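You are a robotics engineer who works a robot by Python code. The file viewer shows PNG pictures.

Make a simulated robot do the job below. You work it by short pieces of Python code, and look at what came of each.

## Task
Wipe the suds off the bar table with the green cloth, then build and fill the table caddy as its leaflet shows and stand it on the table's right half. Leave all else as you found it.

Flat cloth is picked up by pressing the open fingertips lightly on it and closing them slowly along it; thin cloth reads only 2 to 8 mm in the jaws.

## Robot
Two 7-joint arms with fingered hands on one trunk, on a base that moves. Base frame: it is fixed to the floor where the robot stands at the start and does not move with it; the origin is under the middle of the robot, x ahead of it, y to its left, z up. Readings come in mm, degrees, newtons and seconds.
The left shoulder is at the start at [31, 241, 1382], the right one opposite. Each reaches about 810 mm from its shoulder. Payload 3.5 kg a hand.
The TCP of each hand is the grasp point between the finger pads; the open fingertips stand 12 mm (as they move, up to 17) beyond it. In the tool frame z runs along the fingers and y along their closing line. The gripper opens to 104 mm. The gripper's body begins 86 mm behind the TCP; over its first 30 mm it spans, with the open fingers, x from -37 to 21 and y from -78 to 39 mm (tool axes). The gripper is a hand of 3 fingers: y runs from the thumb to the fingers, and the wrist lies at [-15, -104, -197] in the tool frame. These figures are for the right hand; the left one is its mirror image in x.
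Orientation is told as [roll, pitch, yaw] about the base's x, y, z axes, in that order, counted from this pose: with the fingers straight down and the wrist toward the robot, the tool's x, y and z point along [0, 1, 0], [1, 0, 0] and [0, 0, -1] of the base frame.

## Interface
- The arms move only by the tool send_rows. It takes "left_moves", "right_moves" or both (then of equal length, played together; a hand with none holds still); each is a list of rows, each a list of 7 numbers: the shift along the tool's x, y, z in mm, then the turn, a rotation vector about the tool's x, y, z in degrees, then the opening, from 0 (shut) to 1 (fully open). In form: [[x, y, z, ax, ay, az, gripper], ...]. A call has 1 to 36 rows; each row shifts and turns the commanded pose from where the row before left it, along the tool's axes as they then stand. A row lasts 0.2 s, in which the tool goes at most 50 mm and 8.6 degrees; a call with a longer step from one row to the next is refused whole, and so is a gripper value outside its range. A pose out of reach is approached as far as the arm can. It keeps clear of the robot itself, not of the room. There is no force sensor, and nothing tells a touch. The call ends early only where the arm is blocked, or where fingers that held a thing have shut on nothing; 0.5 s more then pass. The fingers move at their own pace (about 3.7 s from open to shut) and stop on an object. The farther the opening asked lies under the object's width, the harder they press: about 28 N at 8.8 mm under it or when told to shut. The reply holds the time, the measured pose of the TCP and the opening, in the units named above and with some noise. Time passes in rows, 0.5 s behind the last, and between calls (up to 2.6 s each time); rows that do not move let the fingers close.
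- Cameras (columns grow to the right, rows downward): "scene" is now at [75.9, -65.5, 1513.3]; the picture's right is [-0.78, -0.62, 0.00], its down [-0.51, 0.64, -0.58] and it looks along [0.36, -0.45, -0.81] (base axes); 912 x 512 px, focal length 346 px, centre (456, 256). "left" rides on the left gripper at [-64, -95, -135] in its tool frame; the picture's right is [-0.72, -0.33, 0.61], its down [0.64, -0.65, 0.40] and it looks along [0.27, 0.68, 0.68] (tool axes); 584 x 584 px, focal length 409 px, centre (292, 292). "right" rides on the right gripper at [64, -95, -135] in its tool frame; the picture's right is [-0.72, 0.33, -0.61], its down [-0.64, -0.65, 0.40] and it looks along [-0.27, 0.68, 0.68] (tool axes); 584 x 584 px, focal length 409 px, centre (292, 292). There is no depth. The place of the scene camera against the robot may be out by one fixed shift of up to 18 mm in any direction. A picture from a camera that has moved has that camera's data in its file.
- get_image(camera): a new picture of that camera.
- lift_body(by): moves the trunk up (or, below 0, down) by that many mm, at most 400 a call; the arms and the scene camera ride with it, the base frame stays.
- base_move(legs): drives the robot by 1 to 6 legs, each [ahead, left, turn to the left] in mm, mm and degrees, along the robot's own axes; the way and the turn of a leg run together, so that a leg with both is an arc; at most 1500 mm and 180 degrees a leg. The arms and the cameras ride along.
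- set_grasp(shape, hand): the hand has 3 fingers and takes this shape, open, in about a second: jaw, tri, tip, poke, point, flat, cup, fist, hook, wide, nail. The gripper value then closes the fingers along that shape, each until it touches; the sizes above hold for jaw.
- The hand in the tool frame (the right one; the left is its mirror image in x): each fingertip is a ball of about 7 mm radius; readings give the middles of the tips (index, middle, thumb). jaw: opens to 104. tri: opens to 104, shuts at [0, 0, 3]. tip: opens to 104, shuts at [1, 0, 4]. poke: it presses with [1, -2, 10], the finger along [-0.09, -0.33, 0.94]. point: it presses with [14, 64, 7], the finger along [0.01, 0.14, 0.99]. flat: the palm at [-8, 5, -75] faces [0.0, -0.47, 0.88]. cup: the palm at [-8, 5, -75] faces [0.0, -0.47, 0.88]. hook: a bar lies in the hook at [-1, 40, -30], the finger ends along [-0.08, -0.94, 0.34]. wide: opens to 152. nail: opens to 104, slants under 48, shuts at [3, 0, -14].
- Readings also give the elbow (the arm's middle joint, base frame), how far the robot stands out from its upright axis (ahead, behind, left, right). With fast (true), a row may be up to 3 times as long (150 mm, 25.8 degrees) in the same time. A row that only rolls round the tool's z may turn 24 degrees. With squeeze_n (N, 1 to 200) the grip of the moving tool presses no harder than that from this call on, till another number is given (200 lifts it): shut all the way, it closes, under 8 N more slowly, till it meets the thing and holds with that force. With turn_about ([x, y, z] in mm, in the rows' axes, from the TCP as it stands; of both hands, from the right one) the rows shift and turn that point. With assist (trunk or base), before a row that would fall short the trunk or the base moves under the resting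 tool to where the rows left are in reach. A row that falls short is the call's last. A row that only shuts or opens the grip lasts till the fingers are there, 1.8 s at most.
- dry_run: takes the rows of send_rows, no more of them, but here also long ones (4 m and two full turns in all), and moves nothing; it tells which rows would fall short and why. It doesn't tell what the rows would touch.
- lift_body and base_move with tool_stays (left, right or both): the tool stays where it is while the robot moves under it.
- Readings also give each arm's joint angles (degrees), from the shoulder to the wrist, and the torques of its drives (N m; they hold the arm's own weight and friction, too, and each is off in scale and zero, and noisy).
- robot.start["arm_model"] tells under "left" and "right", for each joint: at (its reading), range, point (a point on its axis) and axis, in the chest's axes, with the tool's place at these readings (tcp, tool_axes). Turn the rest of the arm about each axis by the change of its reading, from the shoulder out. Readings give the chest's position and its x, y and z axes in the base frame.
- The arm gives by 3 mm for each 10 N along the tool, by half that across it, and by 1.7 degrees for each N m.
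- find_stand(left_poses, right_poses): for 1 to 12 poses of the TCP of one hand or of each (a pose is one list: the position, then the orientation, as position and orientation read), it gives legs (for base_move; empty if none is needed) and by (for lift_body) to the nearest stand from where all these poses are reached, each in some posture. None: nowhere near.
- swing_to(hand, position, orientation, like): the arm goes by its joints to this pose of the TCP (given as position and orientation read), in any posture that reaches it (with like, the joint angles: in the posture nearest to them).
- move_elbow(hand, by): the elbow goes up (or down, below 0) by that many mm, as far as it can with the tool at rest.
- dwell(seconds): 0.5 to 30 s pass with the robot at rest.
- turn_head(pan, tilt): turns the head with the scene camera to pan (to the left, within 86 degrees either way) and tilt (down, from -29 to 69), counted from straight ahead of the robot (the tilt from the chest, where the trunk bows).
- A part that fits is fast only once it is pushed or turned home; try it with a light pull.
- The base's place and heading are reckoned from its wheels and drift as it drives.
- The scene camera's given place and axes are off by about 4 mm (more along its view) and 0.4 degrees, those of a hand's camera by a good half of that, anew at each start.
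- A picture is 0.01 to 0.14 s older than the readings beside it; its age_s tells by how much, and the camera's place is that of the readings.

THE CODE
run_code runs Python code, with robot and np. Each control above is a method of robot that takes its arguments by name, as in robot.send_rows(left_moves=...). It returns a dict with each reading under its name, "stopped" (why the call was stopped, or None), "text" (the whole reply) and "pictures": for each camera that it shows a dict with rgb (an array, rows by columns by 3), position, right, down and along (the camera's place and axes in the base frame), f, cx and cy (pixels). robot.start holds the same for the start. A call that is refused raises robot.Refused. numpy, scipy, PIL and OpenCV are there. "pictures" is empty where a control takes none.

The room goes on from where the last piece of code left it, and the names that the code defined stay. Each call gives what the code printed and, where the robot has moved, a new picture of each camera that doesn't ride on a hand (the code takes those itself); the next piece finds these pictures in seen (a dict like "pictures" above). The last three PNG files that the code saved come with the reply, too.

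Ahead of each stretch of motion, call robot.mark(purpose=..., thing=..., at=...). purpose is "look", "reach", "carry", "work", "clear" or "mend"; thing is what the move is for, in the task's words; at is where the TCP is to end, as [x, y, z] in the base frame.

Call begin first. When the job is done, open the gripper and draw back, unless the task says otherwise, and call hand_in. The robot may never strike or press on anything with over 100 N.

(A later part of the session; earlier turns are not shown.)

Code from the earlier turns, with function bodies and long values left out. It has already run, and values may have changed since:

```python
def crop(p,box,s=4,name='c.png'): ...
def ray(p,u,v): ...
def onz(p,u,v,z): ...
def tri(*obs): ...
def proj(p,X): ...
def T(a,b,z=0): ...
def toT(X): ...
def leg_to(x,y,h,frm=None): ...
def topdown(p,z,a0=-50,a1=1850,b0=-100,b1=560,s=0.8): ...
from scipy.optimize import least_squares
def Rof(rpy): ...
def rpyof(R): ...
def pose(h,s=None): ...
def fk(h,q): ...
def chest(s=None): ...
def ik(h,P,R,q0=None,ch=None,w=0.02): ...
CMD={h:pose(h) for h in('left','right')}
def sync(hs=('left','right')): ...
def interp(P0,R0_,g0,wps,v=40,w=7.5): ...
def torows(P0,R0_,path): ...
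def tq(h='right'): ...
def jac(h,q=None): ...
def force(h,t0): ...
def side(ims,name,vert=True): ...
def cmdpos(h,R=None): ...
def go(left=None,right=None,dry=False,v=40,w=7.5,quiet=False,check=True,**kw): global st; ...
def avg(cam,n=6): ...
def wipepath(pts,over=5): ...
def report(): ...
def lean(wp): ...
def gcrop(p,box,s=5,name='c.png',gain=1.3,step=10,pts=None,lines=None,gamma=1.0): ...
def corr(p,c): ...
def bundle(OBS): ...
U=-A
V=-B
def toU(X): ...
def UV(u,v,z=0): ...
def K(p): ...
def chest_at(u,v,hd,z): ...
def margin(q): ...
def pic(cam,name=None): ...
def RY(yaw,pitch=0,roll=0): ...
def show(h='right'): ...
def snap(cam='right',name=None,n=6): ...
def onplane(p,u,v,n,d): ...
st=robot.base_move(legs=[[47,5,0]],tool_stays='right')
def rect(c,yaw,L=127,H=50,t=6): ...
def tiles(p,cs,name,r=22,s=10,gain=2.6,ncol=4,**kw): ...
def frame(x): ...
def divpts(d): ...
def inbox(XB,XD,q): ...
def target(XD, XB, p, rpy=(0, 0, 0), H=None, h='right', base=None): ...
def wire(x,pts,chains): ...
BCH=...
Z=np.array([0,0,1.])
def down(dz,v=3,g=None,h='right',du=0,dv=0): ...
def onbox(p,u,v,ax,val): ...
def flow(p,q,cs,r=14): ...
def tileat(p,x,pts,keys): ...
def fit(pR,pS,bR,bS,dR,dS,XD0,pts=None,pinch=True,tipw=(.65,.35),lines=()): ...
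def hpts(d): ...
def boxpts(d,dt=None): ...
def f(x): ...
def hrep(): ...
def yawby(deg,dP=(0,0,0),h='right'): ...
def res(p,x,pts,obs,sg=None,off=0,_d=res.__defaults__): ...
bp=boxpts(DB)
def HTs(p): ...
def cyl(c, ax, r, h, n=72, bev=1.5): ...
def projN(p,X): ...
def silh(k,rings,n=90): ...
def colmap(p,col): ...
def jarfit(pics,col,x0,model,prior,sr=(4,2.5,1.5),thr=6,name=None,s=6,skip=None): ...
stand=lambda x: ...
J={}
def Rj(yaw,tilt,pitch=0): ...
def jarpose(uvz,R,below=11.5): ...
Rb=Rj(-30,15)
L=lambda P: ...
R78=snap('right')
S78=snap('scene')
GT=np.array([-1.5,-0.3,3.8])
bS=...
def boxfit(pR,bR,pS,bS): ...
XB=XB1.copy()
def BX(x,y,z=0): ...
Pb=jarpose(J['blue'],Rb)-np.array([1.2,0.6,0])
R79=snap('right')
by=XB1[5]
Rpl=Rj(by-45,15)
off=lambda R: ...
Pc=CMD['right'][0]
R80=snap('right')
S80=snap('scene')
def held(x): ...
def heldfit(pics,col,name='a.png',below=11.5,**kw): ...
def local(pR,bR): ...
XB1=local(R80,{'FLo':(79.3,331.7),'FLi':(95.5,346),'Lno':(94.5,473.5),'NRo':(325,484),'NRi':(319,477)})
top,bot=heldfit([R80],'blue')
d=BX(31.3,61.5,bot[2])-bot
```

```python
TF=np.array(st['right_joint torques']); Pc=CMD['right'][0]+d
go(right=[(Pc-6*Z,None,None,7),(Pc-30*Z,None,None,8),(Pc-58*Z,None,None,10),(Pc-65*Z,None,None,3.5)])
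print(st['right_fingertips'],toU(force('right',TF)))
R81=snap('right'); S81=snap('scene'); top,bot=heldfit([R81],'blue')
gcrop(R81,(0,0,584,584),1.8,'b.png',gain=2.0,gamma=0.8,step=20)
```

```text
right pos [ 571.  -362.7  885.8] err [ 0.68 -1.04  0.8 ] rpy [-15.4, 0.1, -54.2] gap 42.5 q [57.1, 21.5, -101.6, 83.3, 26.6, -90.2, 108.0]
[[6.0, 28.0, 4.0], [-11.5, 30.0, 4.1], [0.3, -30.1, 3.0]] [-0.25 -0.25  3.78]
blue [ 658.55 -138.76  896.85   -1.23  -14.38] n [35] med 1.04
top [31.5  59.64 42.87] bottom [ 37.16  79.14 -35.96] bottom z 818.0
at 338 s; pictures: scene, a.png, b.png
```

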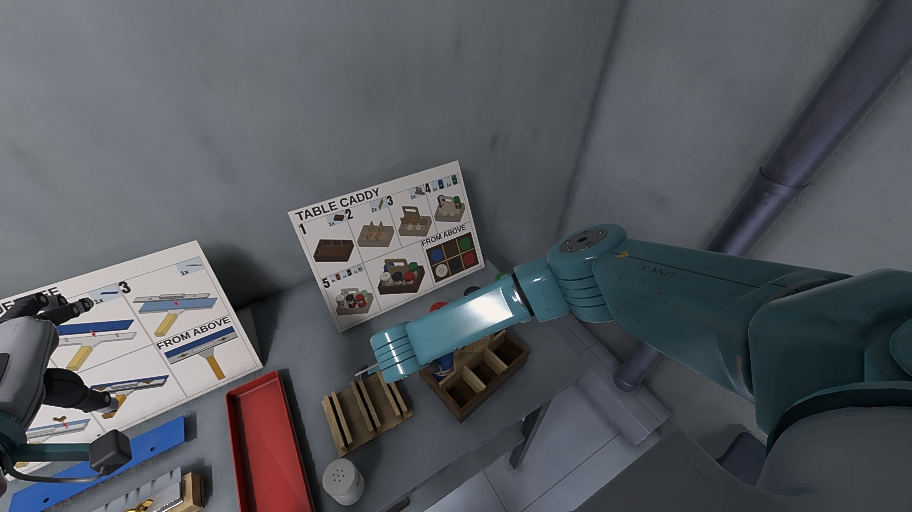

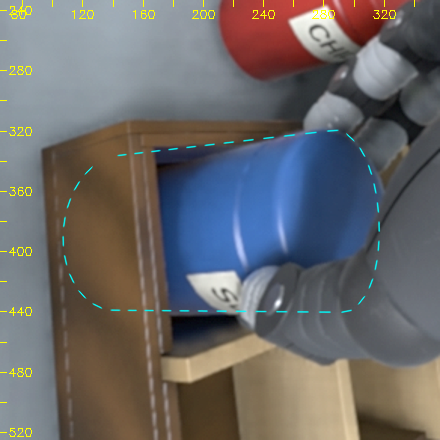

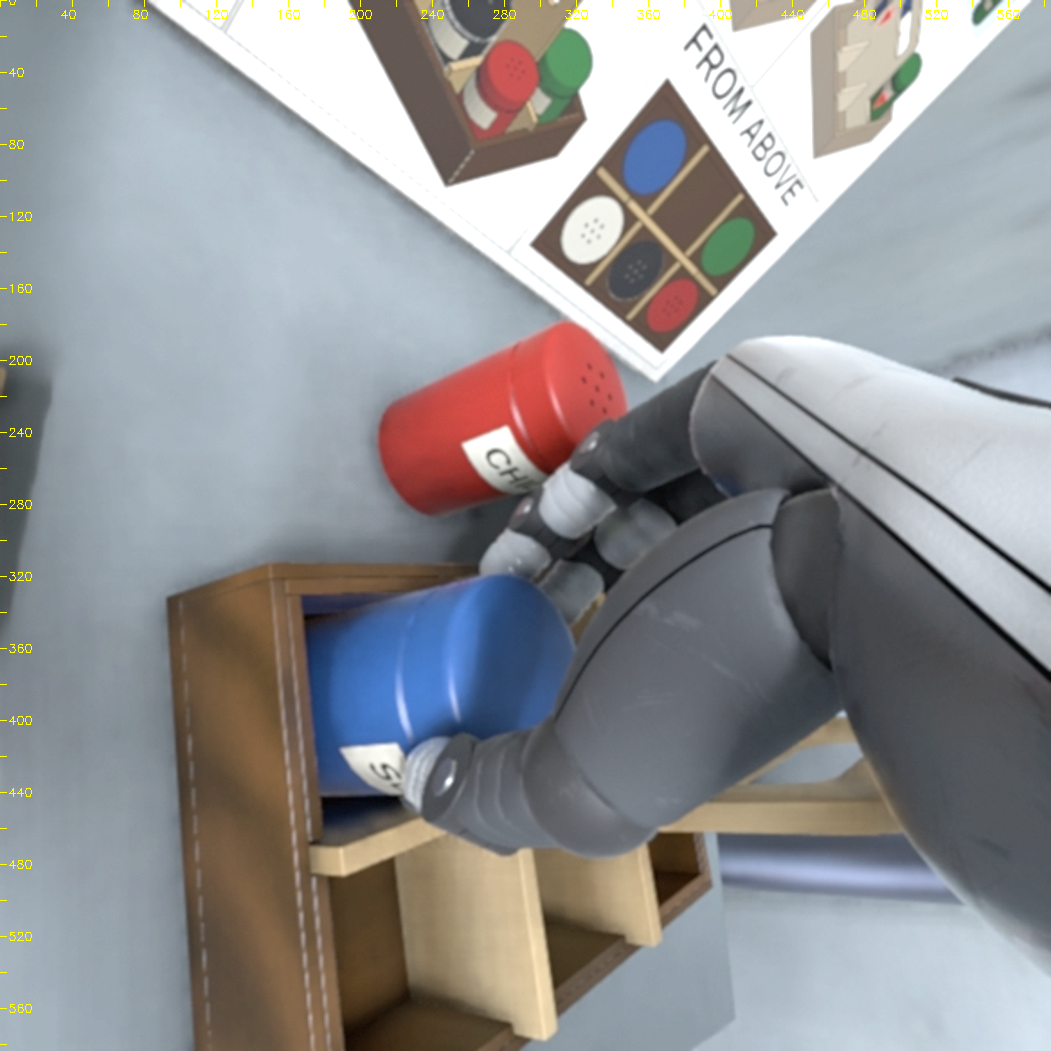

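```python
kS=K(S78)
print('pipe foot',toU(onz(kS,627,380,0)),'floor/wall',toU(onz(kS,668,415,0)),toU(onz(kS,620,360,0)),toU(onz(kS,640,440,0)))
gcrop(S78,(456,0,912,512),2,'a.png',gain=1.8,gamma=0.8,step=20)
```

```text
pipe foot [  575.87 -1025.75     0.  ] floor/wall [  382.15 -1052.67     0.  ] [  661.09 -1076.31     0.  ] [ 374.93 -868.93    0.  ]
at 338 s; pictures: a.png
```

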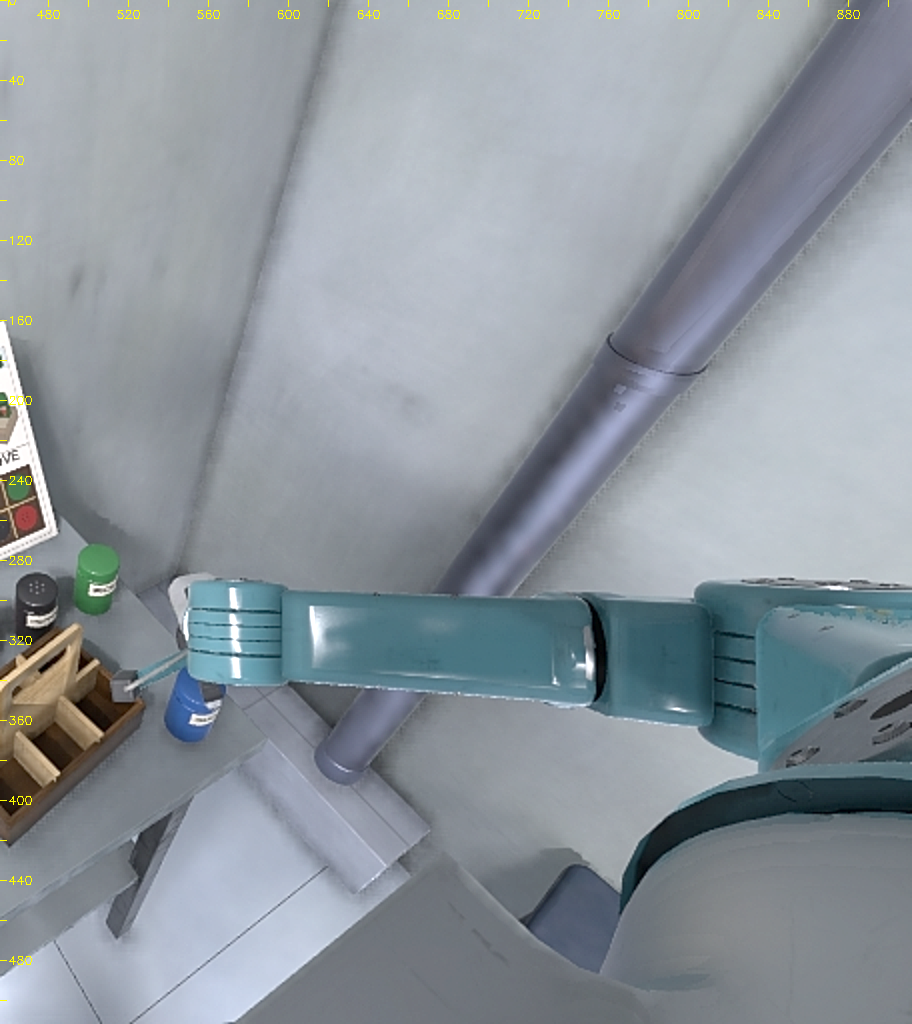

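```python
XB1=XB.copy(); XB1[:2]=[638,-204.5]; XB=XB1.copy()
Rg=Rj(25,-10); Pg=jarpose(J['green'],Rg); Pc=CMD['right'][0]
path=[(Pc+28*Z,None,0.6,14),(BX(80,35,950),None,0.66,35),(Pg+42*Z,Rg,0.7,40)]
Rpl=Rj(by+45,-10)
if go(right=path+[(Pg,None,None),(Pg+90*Z,None,None),(BX(31,-61,955),Rpl,None),(BX(31,-61,885),None,None)],dry=True):
    robot.mark(purpose='clear',thing='blue sugar jar',at=L(path[0][0]))
    go(right=[(None,None,0.58)])
    robot.mark(purpose='reach',thing='green picks jar',at=L(Pg))
    go(right=path)
    R82=snap('right'); S82=snap('scene')
    Jg,_=jarfit([R82],'green',J['green'],stand,[20,20,1,0.2],name='a.png')
    gcrop(R82,(0,0,584,584),1.6,'b.png',gain=2.0,gamma=0.8,step=20)
    gcrop(S82,(400,270,570,430),6,'c.png',gain=1.5,gamma=0.8); show('right')
```

```text
25 rows (step 1 ) ['right hand would fall short: row 15 (row 15: the arm is stretched; short by 13.0 mm and 0.0 degrees; another posture of the arm reaches the last pose; with assist the robot looks for a place from which the rows are in reach)']
at 338 s; pictures: scene
```

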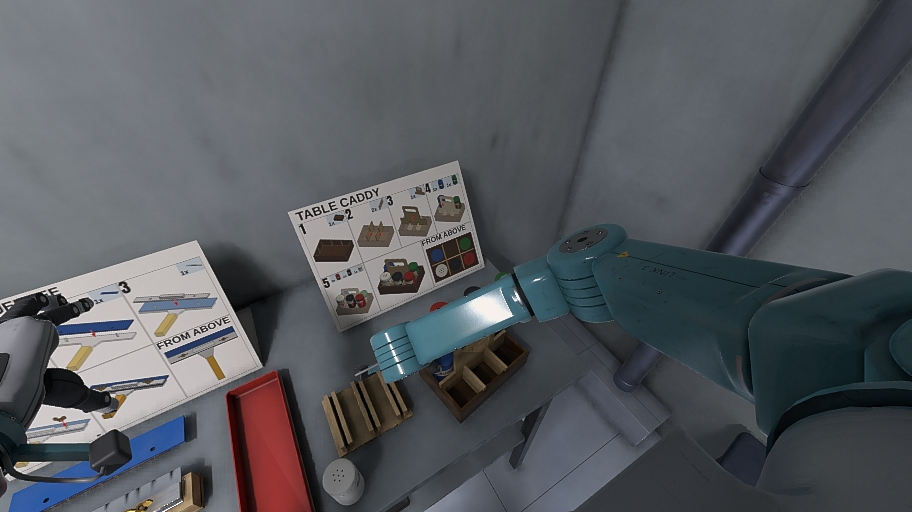

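```python
def chk(n,uvz,yaws,tilt):
    for y in yaws:
        R=Rj(y,tilt); q,e,el=ik('right',jarpose(uvz,R),R,q0=[20,55,-50,90,15,-35,50]); print(n,y,tilt,e,q.round(),toU(el).round())
cell=lambda x,y: toU(BX(x,y,893.5))
chk('green',J['green'],[-10,0,10,20],-10); chk(' place',cell(31,-61),[by+45,by+35],-10)
chk('black',J['black'],[20,35,45,60],18); chk(' place',cell(-31,0),[by+90],18)
chk('red',J['red'],[-45,-30,0],-10); chk(' place',cell(-31,-61),[by-45],-10)
chk('white',J['white'],[30,45,60,90],15); chk(' place',cell(-31,61),[by+45],15)
```

```text
green -10 -10 0.1 [ 33.  44. -45.  56.  60. -29.  14.] [ 399. -382. 1195.]
green 0 -10 0.1 [ 31.  39. -31.  49.  71. -36. -17.] [ 405. -365. 1183.]
green 10 -10 0.1 [ 35.  34. -20.  39.  74. -45. -41.] [ 425. -347. 1182.]
green 20 -10 0.4 [ 45.  28.  -9.  17.  72. -52. -66.] [ 469. -327. 1210.]
 place 56.41955621566764 -10 0.1 [ 28.  35. -26.  58.  82. -66. -67.] [ 399. -351. 1167.]
 place 46.41955621566764 -10 0.0 [ 24.  38. -28.  65.  82. -58. -54.] [ 378. -365. 1166.]
black 20 18 0.0 [ 37.  42. -63.  74.  21. -36.  25.] [ 413. -370. 1194.]
black 35 18 0.0 [ 45.  46. -76.  71.  40. -23.   7.] [ 425. -386. 1220.]
black 45 18 0.1 [ 40.  45. -66.  68.  65. -23. -32.] [ 416. -384. 1209.]
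black 60 18 0.1 [ 30.  36. -35.  60.  77. -42. -78.] [ 403. -352. 1170.]
 place 101.41955621566764 18 0.0 [  59.   58. -107.   87.  -47.   27.   59.] [ 414. -428. 1277.]
red -45 -10 0.0 [ 28.  21. -43.  74.  -4. -67.  89.] [ 409. -279. 1134.]
red -30 -10 0.0 [ 27.  26. -44.  76.   4. -57.  76.] [ 402. -304. 1140.]
red 0 -10 0.0 [ 34.  35. -54.  72.  33. -37.  41.] [ 415. -344. 1172.]
 place -33.58044378433236 -10 0.0 [  0.  47. -35. 106.  -0. -59.  87.] [ 281. -396. 1164.]
white 30 15 0.0 [ 20.   5. -75.  91. -18. -74.  44.] [ 364. -188. 1098.]
white 45 15 0.0 [ 23.  11. -77.  94. -10. -65.  33.] [ 377. -216. 1104.]
white 60 15 0.0 [ 28.  15. -81.  96.   1. -55.  22.] [ 399. -241. 1117.]
white 90 15 0.0 [ 45.  20. -96.  93.  32. -36.  -6.] [ 464. -265. 1169.]
 place 56.41955621566764 15 0.0 [ 29.  54. -75. 108.  17. -32.  15.] [ 360. -417. 1210.]
at 338 s; pictures: none, as the robot has not moved
```

```python
Rg=Rj(0,-10); Pg=jarpose(J['green'],Rg)
path=[(Pc+28*Z,None,0.6,14),(BX(80,35,950),None,0.66,35),(Pg+42*Z,Rg,0.7,40)]
if go(right=path+[(Pg,None,None),(Pg+90*Z,None,None),(BX(31,-61,955),Rpl,None),(BX(31,-61,885),None,None)],dry=True):
    robot.mark(purpose='clear',thing='blue sugar jar',at=L(path[0][0]))
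    go(right=[(None,None,0.58)])
    robot.mark(purpose='reach',thing='green picks jar',at=L(Pg))
    go(right=path)
    R82=snap('right'); S82=snap('scene')
    Jg,_=jarfit([R82],'green',J['green'],stand,[20,20,1,0.2],name='a.png')
    gcrop(R82,(0,0,584,584),1.6,'b.png',gain=2.0,gamma=0.8,step=20)
    gcrop(S82,(400,270,570,430),6,'c.png',gain=1.5,gamma=0.8); show('right')
```

```text
25 rows (step 1 ) ['every row is in reach']
right pos [ 571.1 -362.8  884.7] err [ 0.78 -1.14 -0.3 ] rpy [-15.3, 0.2, -54.1] gap 58.9 q [57.0, 21.5, -101.6, 83.2, 26.6, -90.0, 108.0]
right pos [ 583.1 -611.8  920.8] err [ 1.55  1.75 -0.54] rpy [10.0, -0.2, -21.0] gap 71.6 q [34.8, 49.3, -46.3, 61.8, 72.7, -33.3, 0.0]
green [ 761.97 -371.58  884.89   24.92] n [62] med 0.18
   right uv [ 761.71 -366.19  920.8 ] cmd [ 760.88 -368.38  921.34] rpy [10.  -0.2 -0.3] elbow [ 393.92 -404.25 1218.  ]
at 343 s; pictures: scene, a.png, b.png, c.png
```

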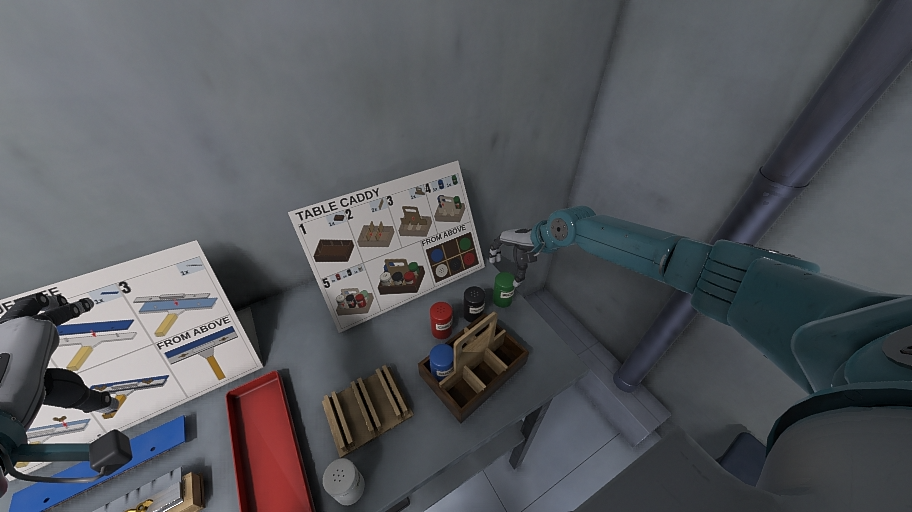

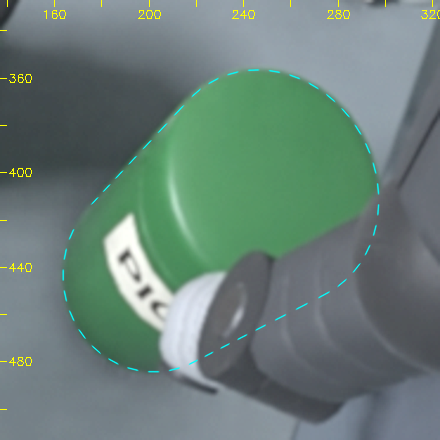

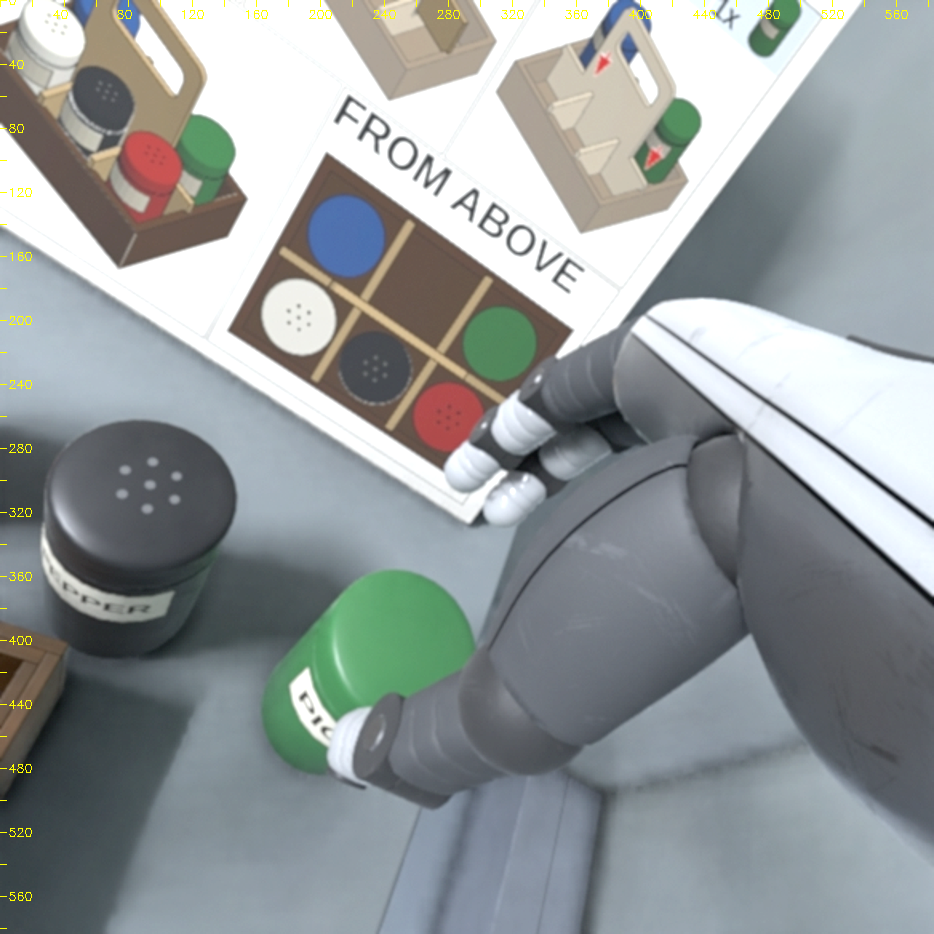

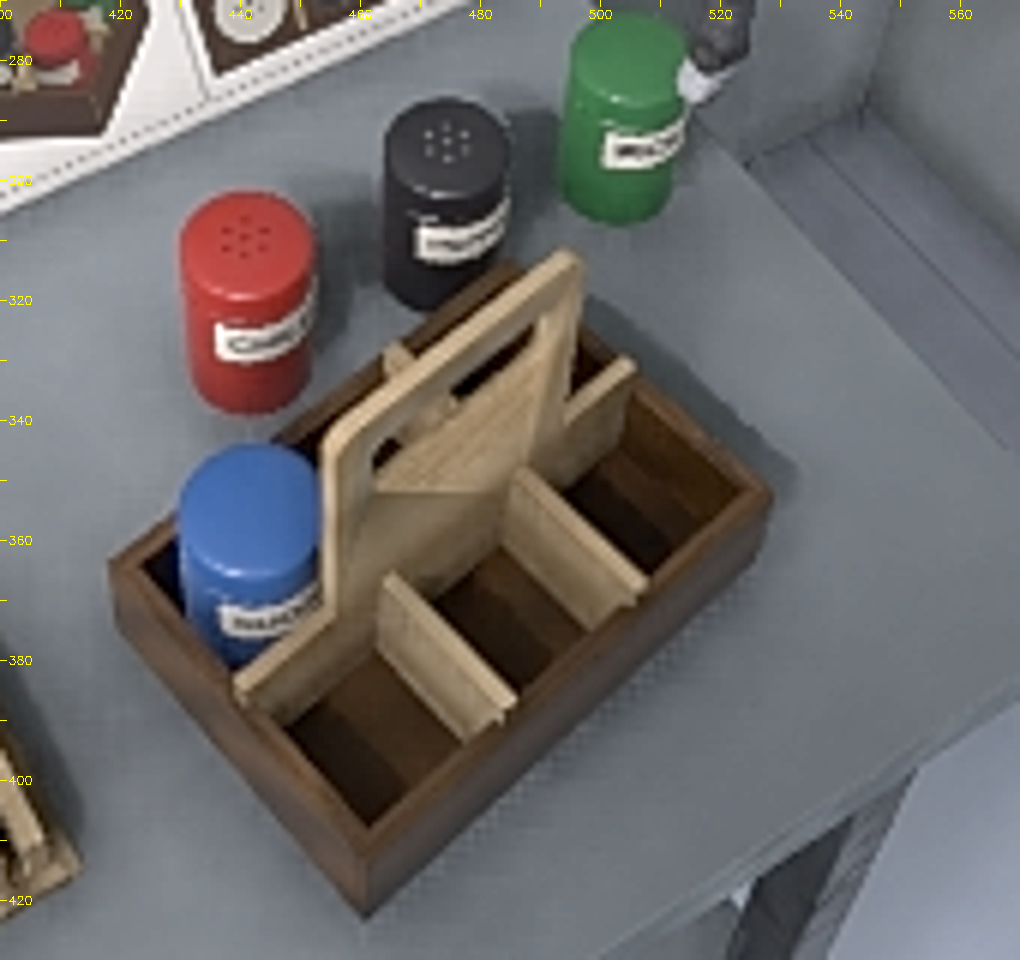

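```python
J['green'][:2]=[761.3,-370.7]; Pg=jarpose(J['green'],Rg)-np.array([1.2,0.5,0])
robot.mark(purpose='reach',thing='green picks jar',at=L(Pg))
go(right=[(Pg+10*Z,Rg,0.66,20),(Pg,Rg,0.62,10)])
go(right=[(None,None,0.3)],squeeze_n=14); print(st['right_fingertips'])
if 38<st['right_finger_gap']<50:
    robot.mark(purpose='carry',thing='green picks jar',at=L(BX(31,-61.3,885)+off(Rpl)))
    go(right=[(Pg+25*Z,None,None,12),(UV(745,-365,945),Rj(12,-10),None,30),(BX(42,-112,962),Rpl,None,30),(BX(33,-62,951)+off(Rpl),None,None,18)])
    R83=snap('right'); S83=snap('scene'); print(st['right_fingertips'])
    top,bot=heldfit([R83,S83],'green')
    gcrop(K(R83),(0,200,400,584),3,'c.png',gain=2.4,gamma=0.8,step=20,lines=wire(XB1,bp,BCH))
```

```text
right pos [ 580.5 -615.3  879.1] err [ 0.01  0.41 -0.24] rpy [10.0, -0.1, -21.0] gap 63.4 q [35.0, 42.5, -44.5, 48.6, 80.1, -30.3, -14.7]
right pos [ 580.6 -615.6  879.4] err [0.11 0.11 0.06] rpy [9.9, -0.1, -21.0] gap 42.4 q [35.0, 42.5, -44.5, 48.6, 80.0, -30.2, -14.5]
[[7.0, 26.4, 3.5], [-11.0, 29.4, 4.1], [0.0, -31.5, 2.6]]
right pos [ 548.  -481.   951.2] err [1.14 1.49 0.2 ] rpy [10.1, 0.0, 35.6] gap 42.0 q [35.1, 48.8, -44.6, 71.7, 95.6, -60.3, -54.9]
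[[5.4, 27.9, 3.9], [-11.0, 29.4, 4.1], [0.1, -30.7, 3.0]]
green [ 684.59 -257.64  956.56   -0.7     2.12] n [53, 47] med 0.59
top [ 35.13 -61.33 102.56] bottom [ 35.53 -64.46  21.22] bottom z 875.2
at 349 s; pictures: scene, a.png, c.png
```

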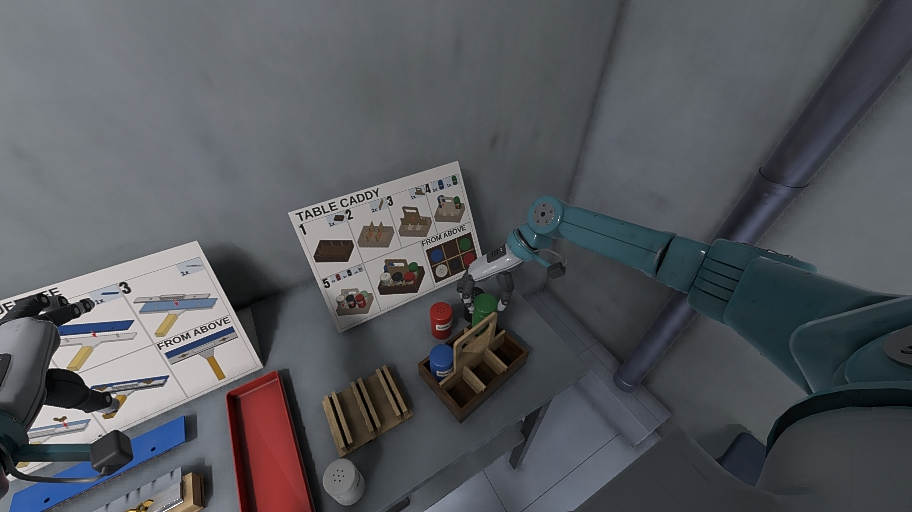

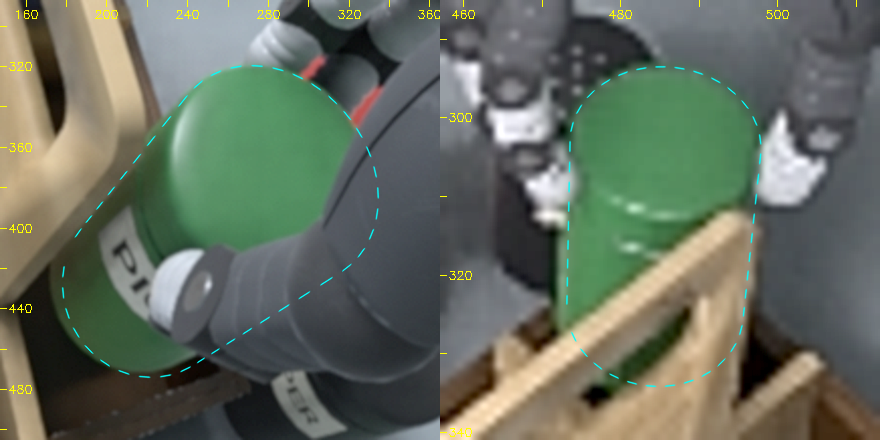

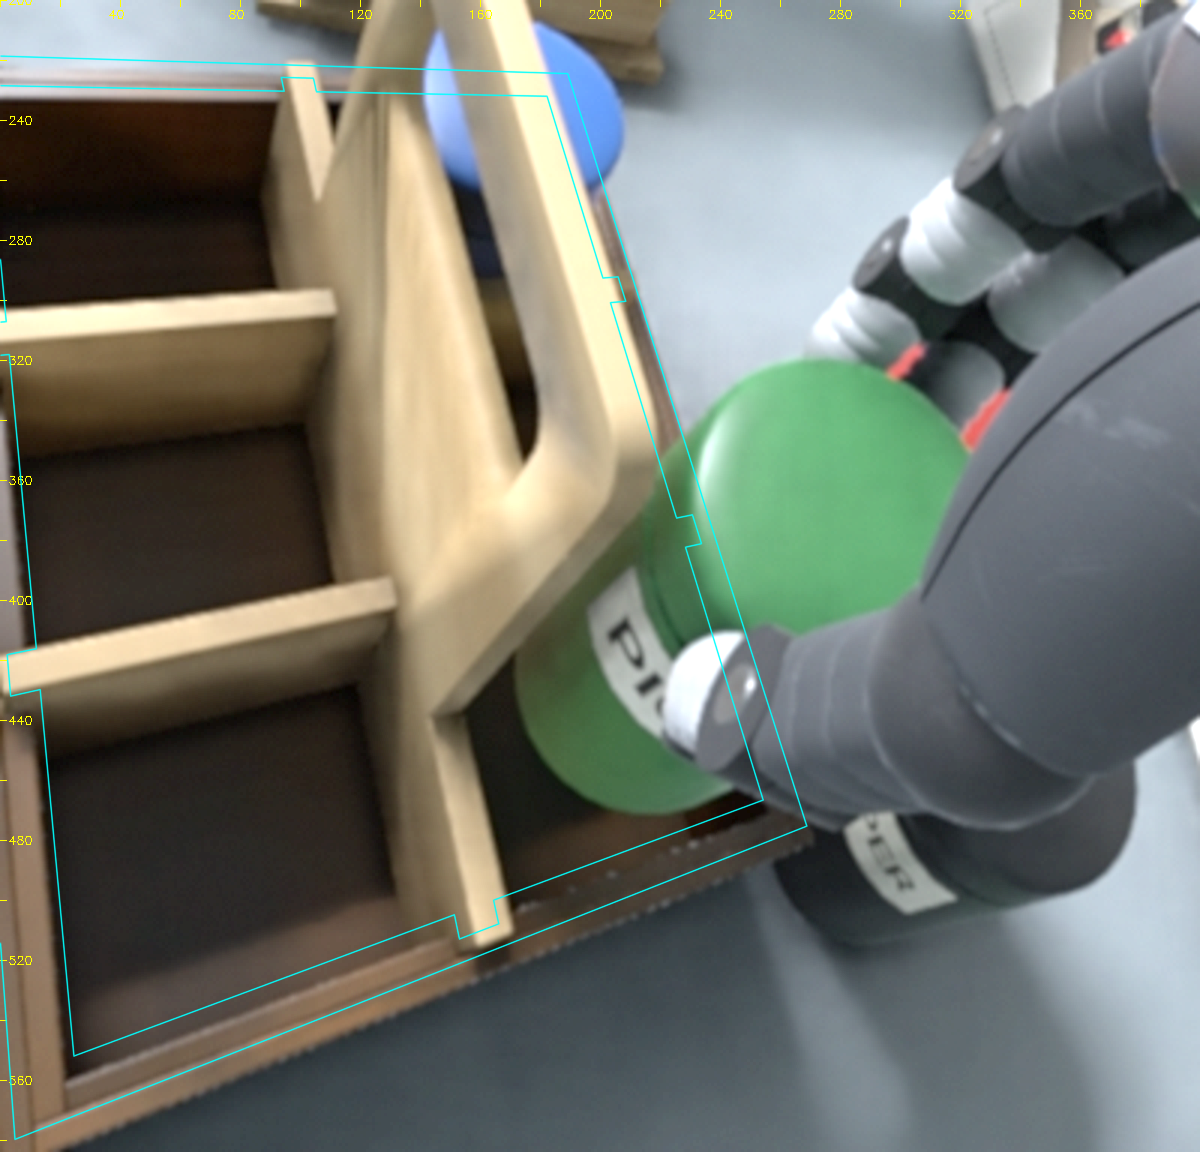

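```python
XB1=local(R83,{'NRi':(21.3,562),'FRo':(271.5,481),'DRsnr':(132,403),'DRsnl':(130.5,392),'DLsnl':(111,296.5),'DLsnr':(112,305.5)})
top,bot=heldfit([R83],'green',sr=(4,3,2,1))
d=BX(31,-61.5,bot[2])-bot; print('shift',toU(d),'drop',bot[2]-(XB1[2]-41.8))
gcrop(K(R83),(0,200,400,584),3,'c.png',gain=2.4,gamma=0.8,step=20,lines=wire(XB1,bp,BCH))
```

```text
box here [ 637.2  -208.15  854.58   -0.05   -0.01   11.52] rms 0.82
green [ 682.58 -259.78  959.58    1.27    0.02] n [44] med 0.44
top [ 34.18 -59.74 104.94] bottom [ 32.39 -59.33  23.56] bottom z 878.2
shift [-0.92 -2.42  0.  ] drop 65.42113964424334
at 349 s; pictures: a.png, c.png
```

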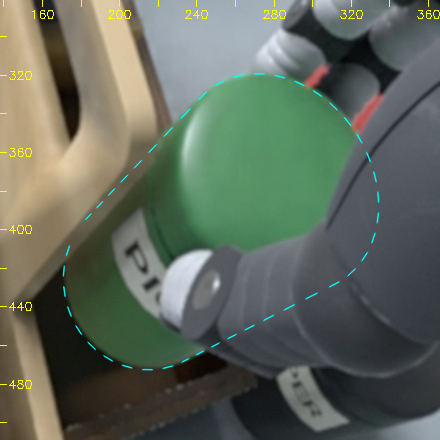

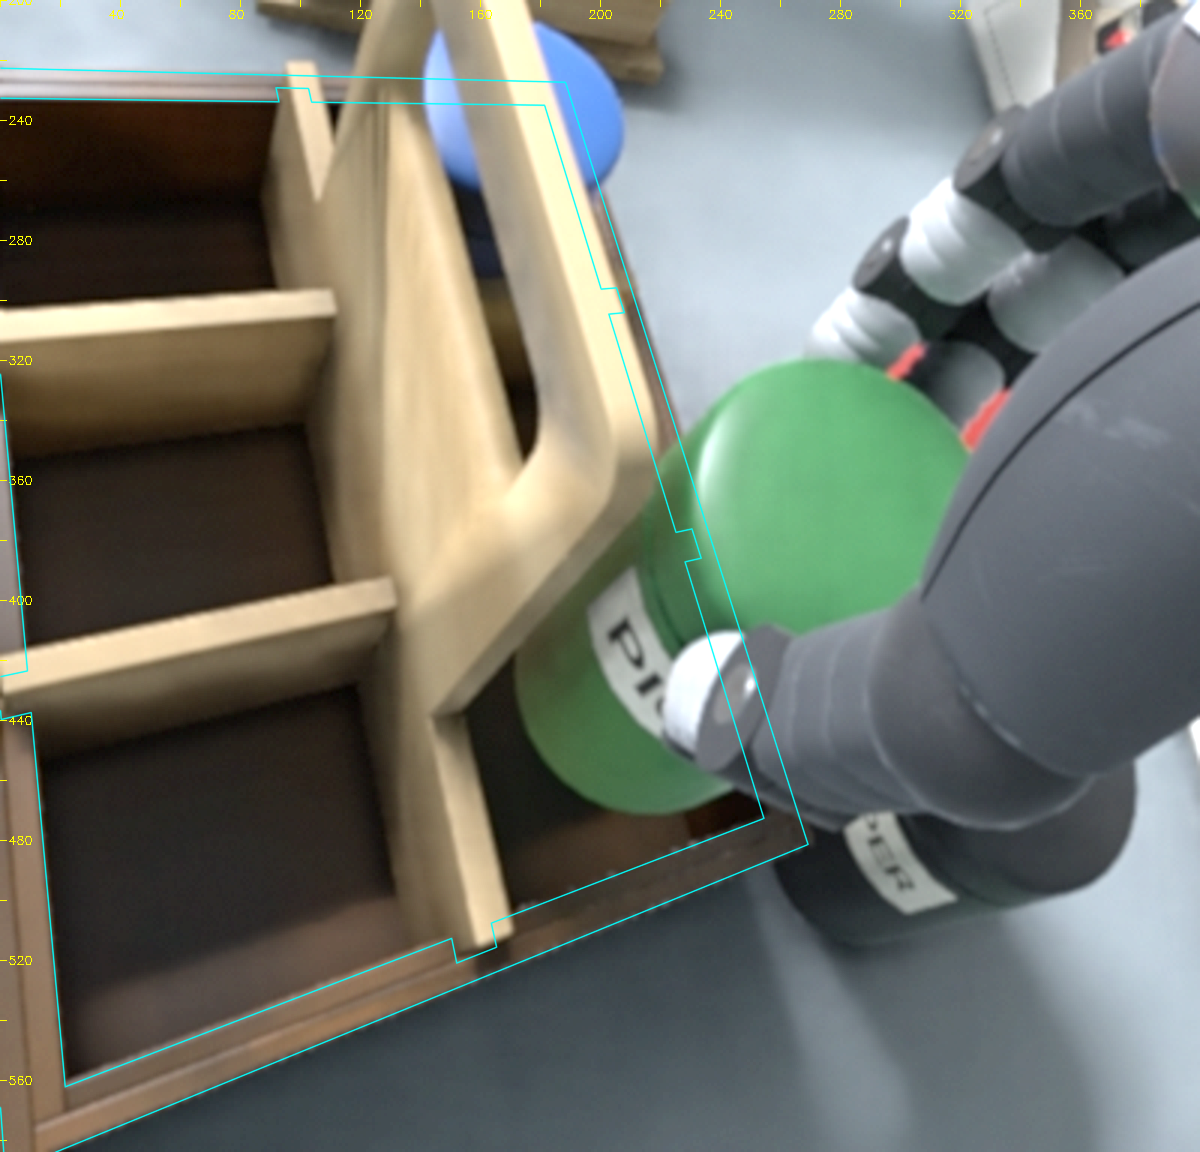

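```python
def lower(d,zend=885):
    global TF
    TF=np.array(st['right_joint torques']); Pc=CMD['right'][0]+d; at=lambda z: np.r_[Pc[:2],z]
    go(right=[(Pc-6*Z,None,None,7),(Pc-30*Z,None,None,8),(at(zend+7),None,None,10),(at(zend),None,None,3.5)])
    print(st['right_fingertips'],toU(force('right',TF)))
lower(-1.5*U-2.3*V,884.5)
R84=snap('right'); S84=snap('scene')
gcrop(R84,(0,150,440,584),2.4,'b.png',gain=2.2,gamma=0.8,step=20)
```

```text
right pos [ 546.9 -483.5  886.8] err [2.25 0.61 2.3 ] rpy [10.1, 0.2, 35.5] gap 41.8 q [34.3, 40.4, -44.1, 55.7, 96.1, -58.6, -67.3]
[[5.4, 27.2, 4.0], [-11.3, 28.0, 4.0], [1.2, -31.4, 3.5]] [-1.11  0.7   6.9 ]
at 351 s; pictures: scene, b.png
```

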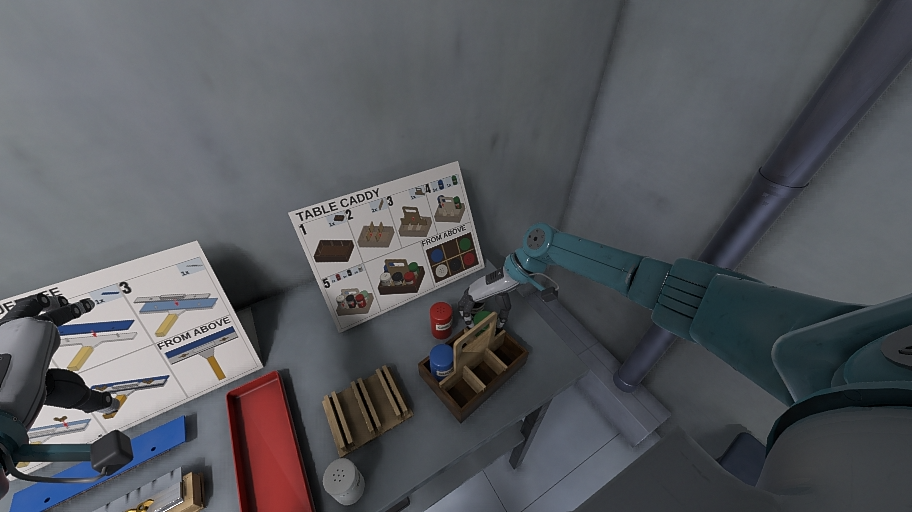

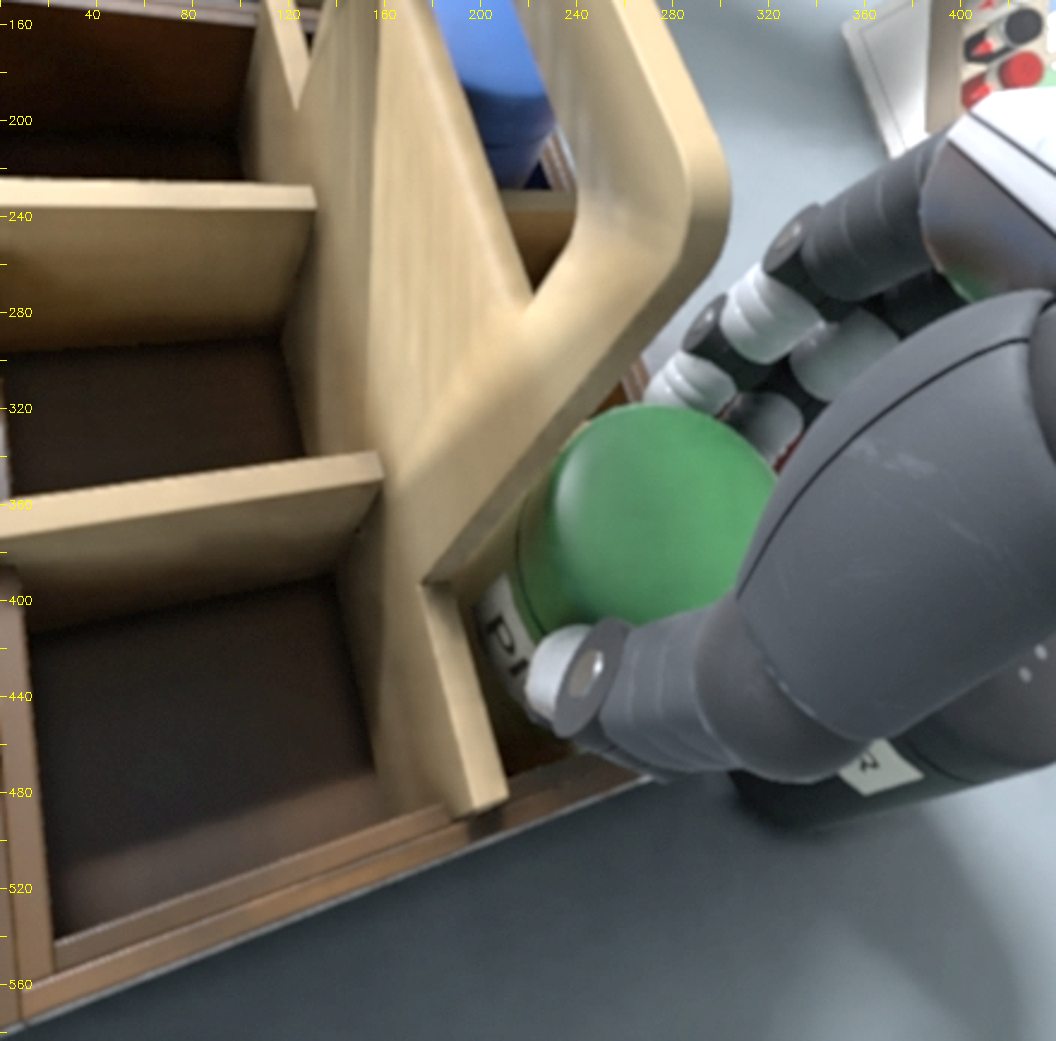

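```python
Jk,_=jarfit([R82],'black',[*J['black'][:2],886.5,24.6],stand,[20,20,1,0.2]); 
Rk=Rj(60,18); Pk=jarpose([*Jk[:2],887.3],Rk); Pc=CMD['right'][0]; Rpl=Rj(by+90,18)
path=[(Pc+30*Z,None,0.6,15),(Pk+44*Z,Rk,0.63,30)]
carry=[(Pk+25*Z,None,None,12),(Pk+92*Z,None,None,30),(BX(55,-118,980),Rj(75,18),None,30),(BX(-15,-115,980),Rj(92,18),None,35),(BX(-48,-70,968),Rpl,None,30),(BX(-36,-1,952)+off(Rpl),None,None,25)]
if go(right=path+[(Pk,None,None)]+carry+[(BX(-31,0,885),None,None)],dry=True):
    robot.mark(purpose='clear',thing='green picks jar',at=L(path[0][0]))
    go(right=[(None,None,0.58)])
    robot.mark(purpose='reach',thing='black pepper shaker',at=L(Pk))
    go(right=path)
    R85=snap('right'); S85=snap('scene')
    Jk,_=jarfit([R85],'black',[*Jk[:2],886.5,24.6],stand,[20,20,1,0.2],name='a.png')
    gcrop(R85,(0,0,584,584),1.6,'b.png',gain=2.0,gamma=0.8,step=20)
    gcrop(S85,(400,250,590,430),5.5,'c.png',gain=1.5,gamma=0.8); show('right')
```

```text
black [ 759.07 -283.47  887.84   24.04] n [58] med 0.2
27 rows (step 1 ) ['every row is in reach']
right pos [ 545.7 -485.5  883.5] err [ 1.05 -1.39 -1.  ] rpy [10.1, 0.3, 35.5] gap 61.3 q [34.2, 40.3, -44.1, 55.3, 96.0, -58.5, -67.6]
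right pos [ 609.9 -531.7  921.4] err [ 1.45 -0.42 -1.55] rpy [-17.9, 0.1, 39.5] gap 67.2 q [33.6, 44.1, -44.1, 68.8, 80.1, -40.8, -67.7]
black [ 758.71 -282.83  887.02   24.19] n [72] med 0.27
   right uv [ 758.47 -281.79  921.4 ] cmd [ 756.97 -281.91  922.95] rpy [-17.9   0.1  60.2] elbow [ 404.61 -383.86 1201.8 ]
at 354 s; pictures: scene, a.png, b.png, c.png
```

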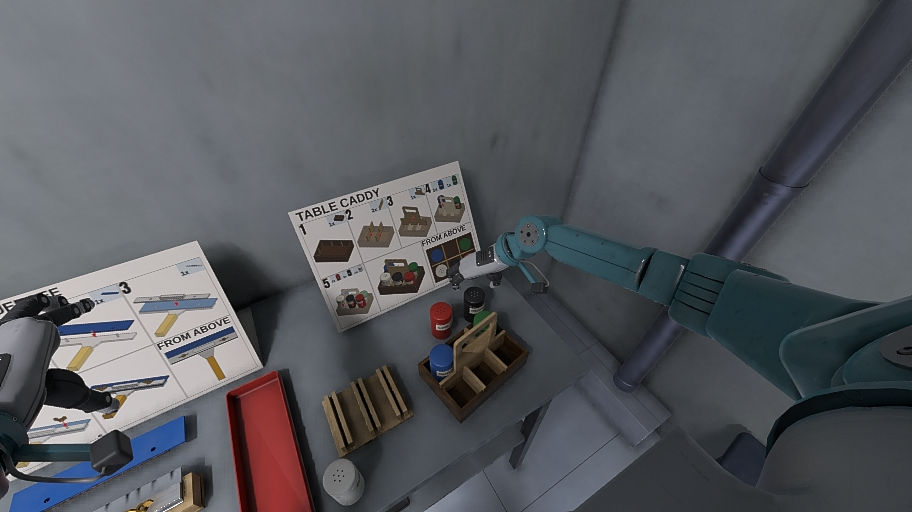

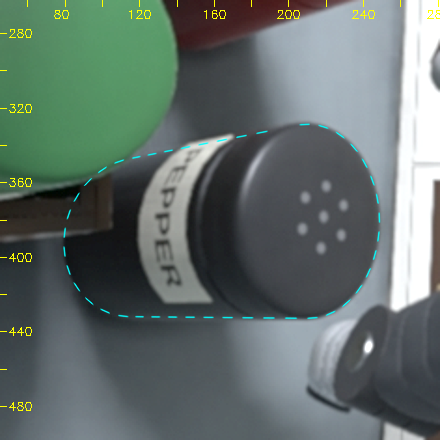

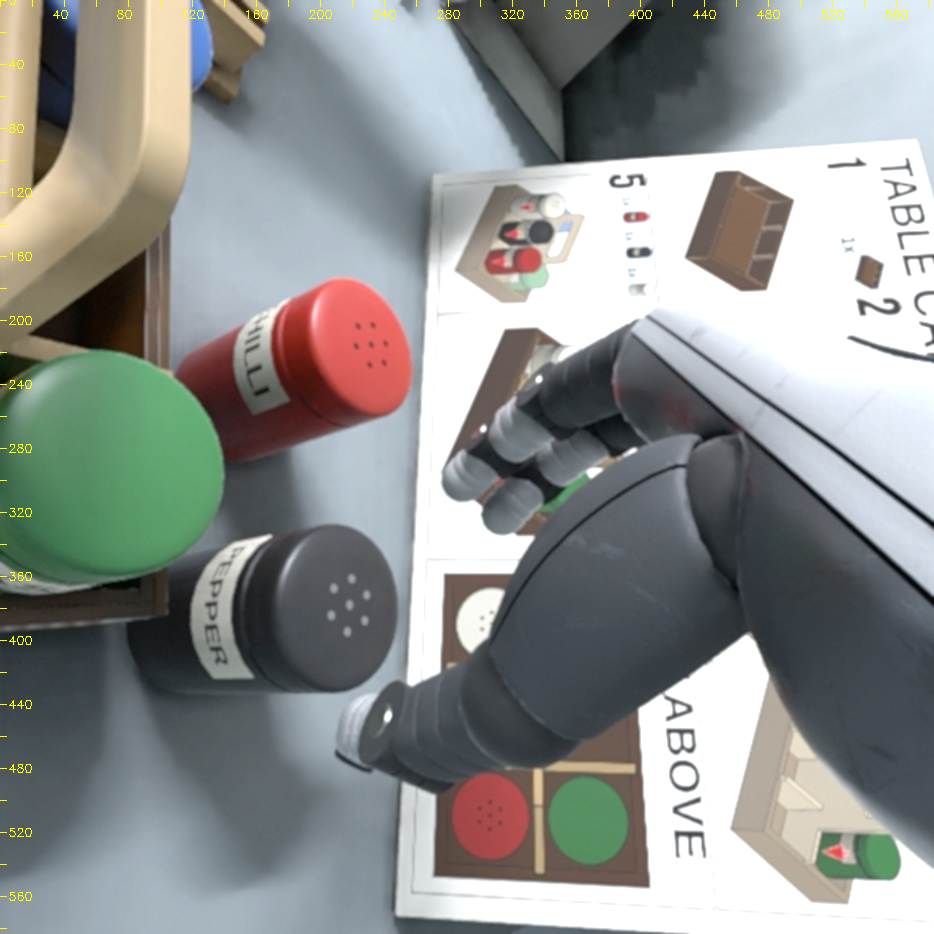

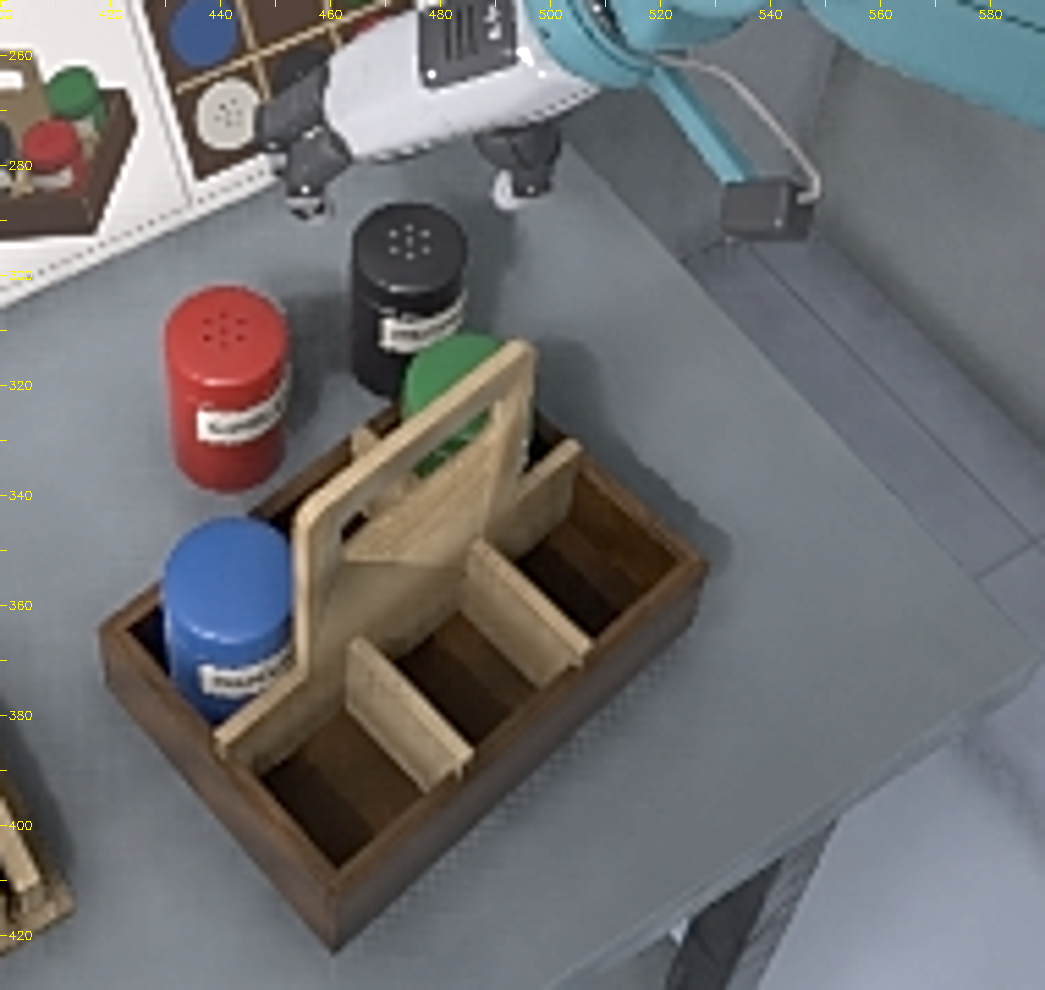

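```python
Pk=jarpose(Jk,Rk)-np.array([1.2,-0.2,-0.7])
robot.mark(purpose='reach',thing='black pepper shaker',at=L(Pk))
go(right=[(Pk+10*Z,Rk,0.62,18),(Pk,Rk,0.6,10)])
go(right=[(None,None,0.3)],squeeze_n=14); print(st['right_fingertips'])
if 38<st['right_finger_gap']<50:
    robot.mark(purpose='carry',thing='black pepper shaker',at=L(BX(-31,0,885)+off(Rpl)))
    go(right=[(Pk+25*Z,None,None,12),(Pk+92*Z,None,None,30)]+carry[2:])
    R86=snap('right'); S86=snap('scene'); print(st['right_fingertips'])
    top,bot=heldfit([R86],'black',sr=(4,3,2,1))
    gcrop(K(R86),(0,100,484,584),2.6,'c.png',gain=2.4,gamma=0.8,step=20,lines=wire(XB1,bp,BCH))
    gcrop(S86,(400,250,590,430),5.5,'b.png',gain=1.5,gamma=0.8)
```

```text
right pos [ 610.1 -529.6  880. ] err [2.96 0.75 0.63] rpy [-17.8, 0.1, 39.5] gap 65.0 q [32.4, 38.8, -43.1, 59.1, 83.7, -38.2, -77.6]
right pos [ 609.8 -529.4  879.8] err [2.66 0.95 0.43] rpy [-17.8, 0.1, 39.3] gap 40.0 q [32.4, 38.8, -43.1, 59.2, 83.6, -38.1, -77.4]
[[6.0, 26.2, 3.9], [-12.4, 28.3, 4.0], [0.3, -31.9, 3.9]]
right pos [ 485.3 -413.2  950.8] err [ 1.03  1.27 -1.2 ] rpy [-17.8, -0.3, 80.8] gap 39.8 q [20.2, 60.0, -44.3, 99.7, 95.5, -52.5, -95.0]
[[6.0, 25.3, 4.4], [-11.3, 26.7, 4.6], [0.3, -31.9, 3.9]]
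black [ 604.58 -216.8   958.63   -0.4    -1.  ] n [36] med 0.26
top [-33.67  -2.05 104.05] bottom [-32.85  -0.7   22.66] bottom z 877.2
at 361 s; pictures: scene, a.png, c.png, b.png
```

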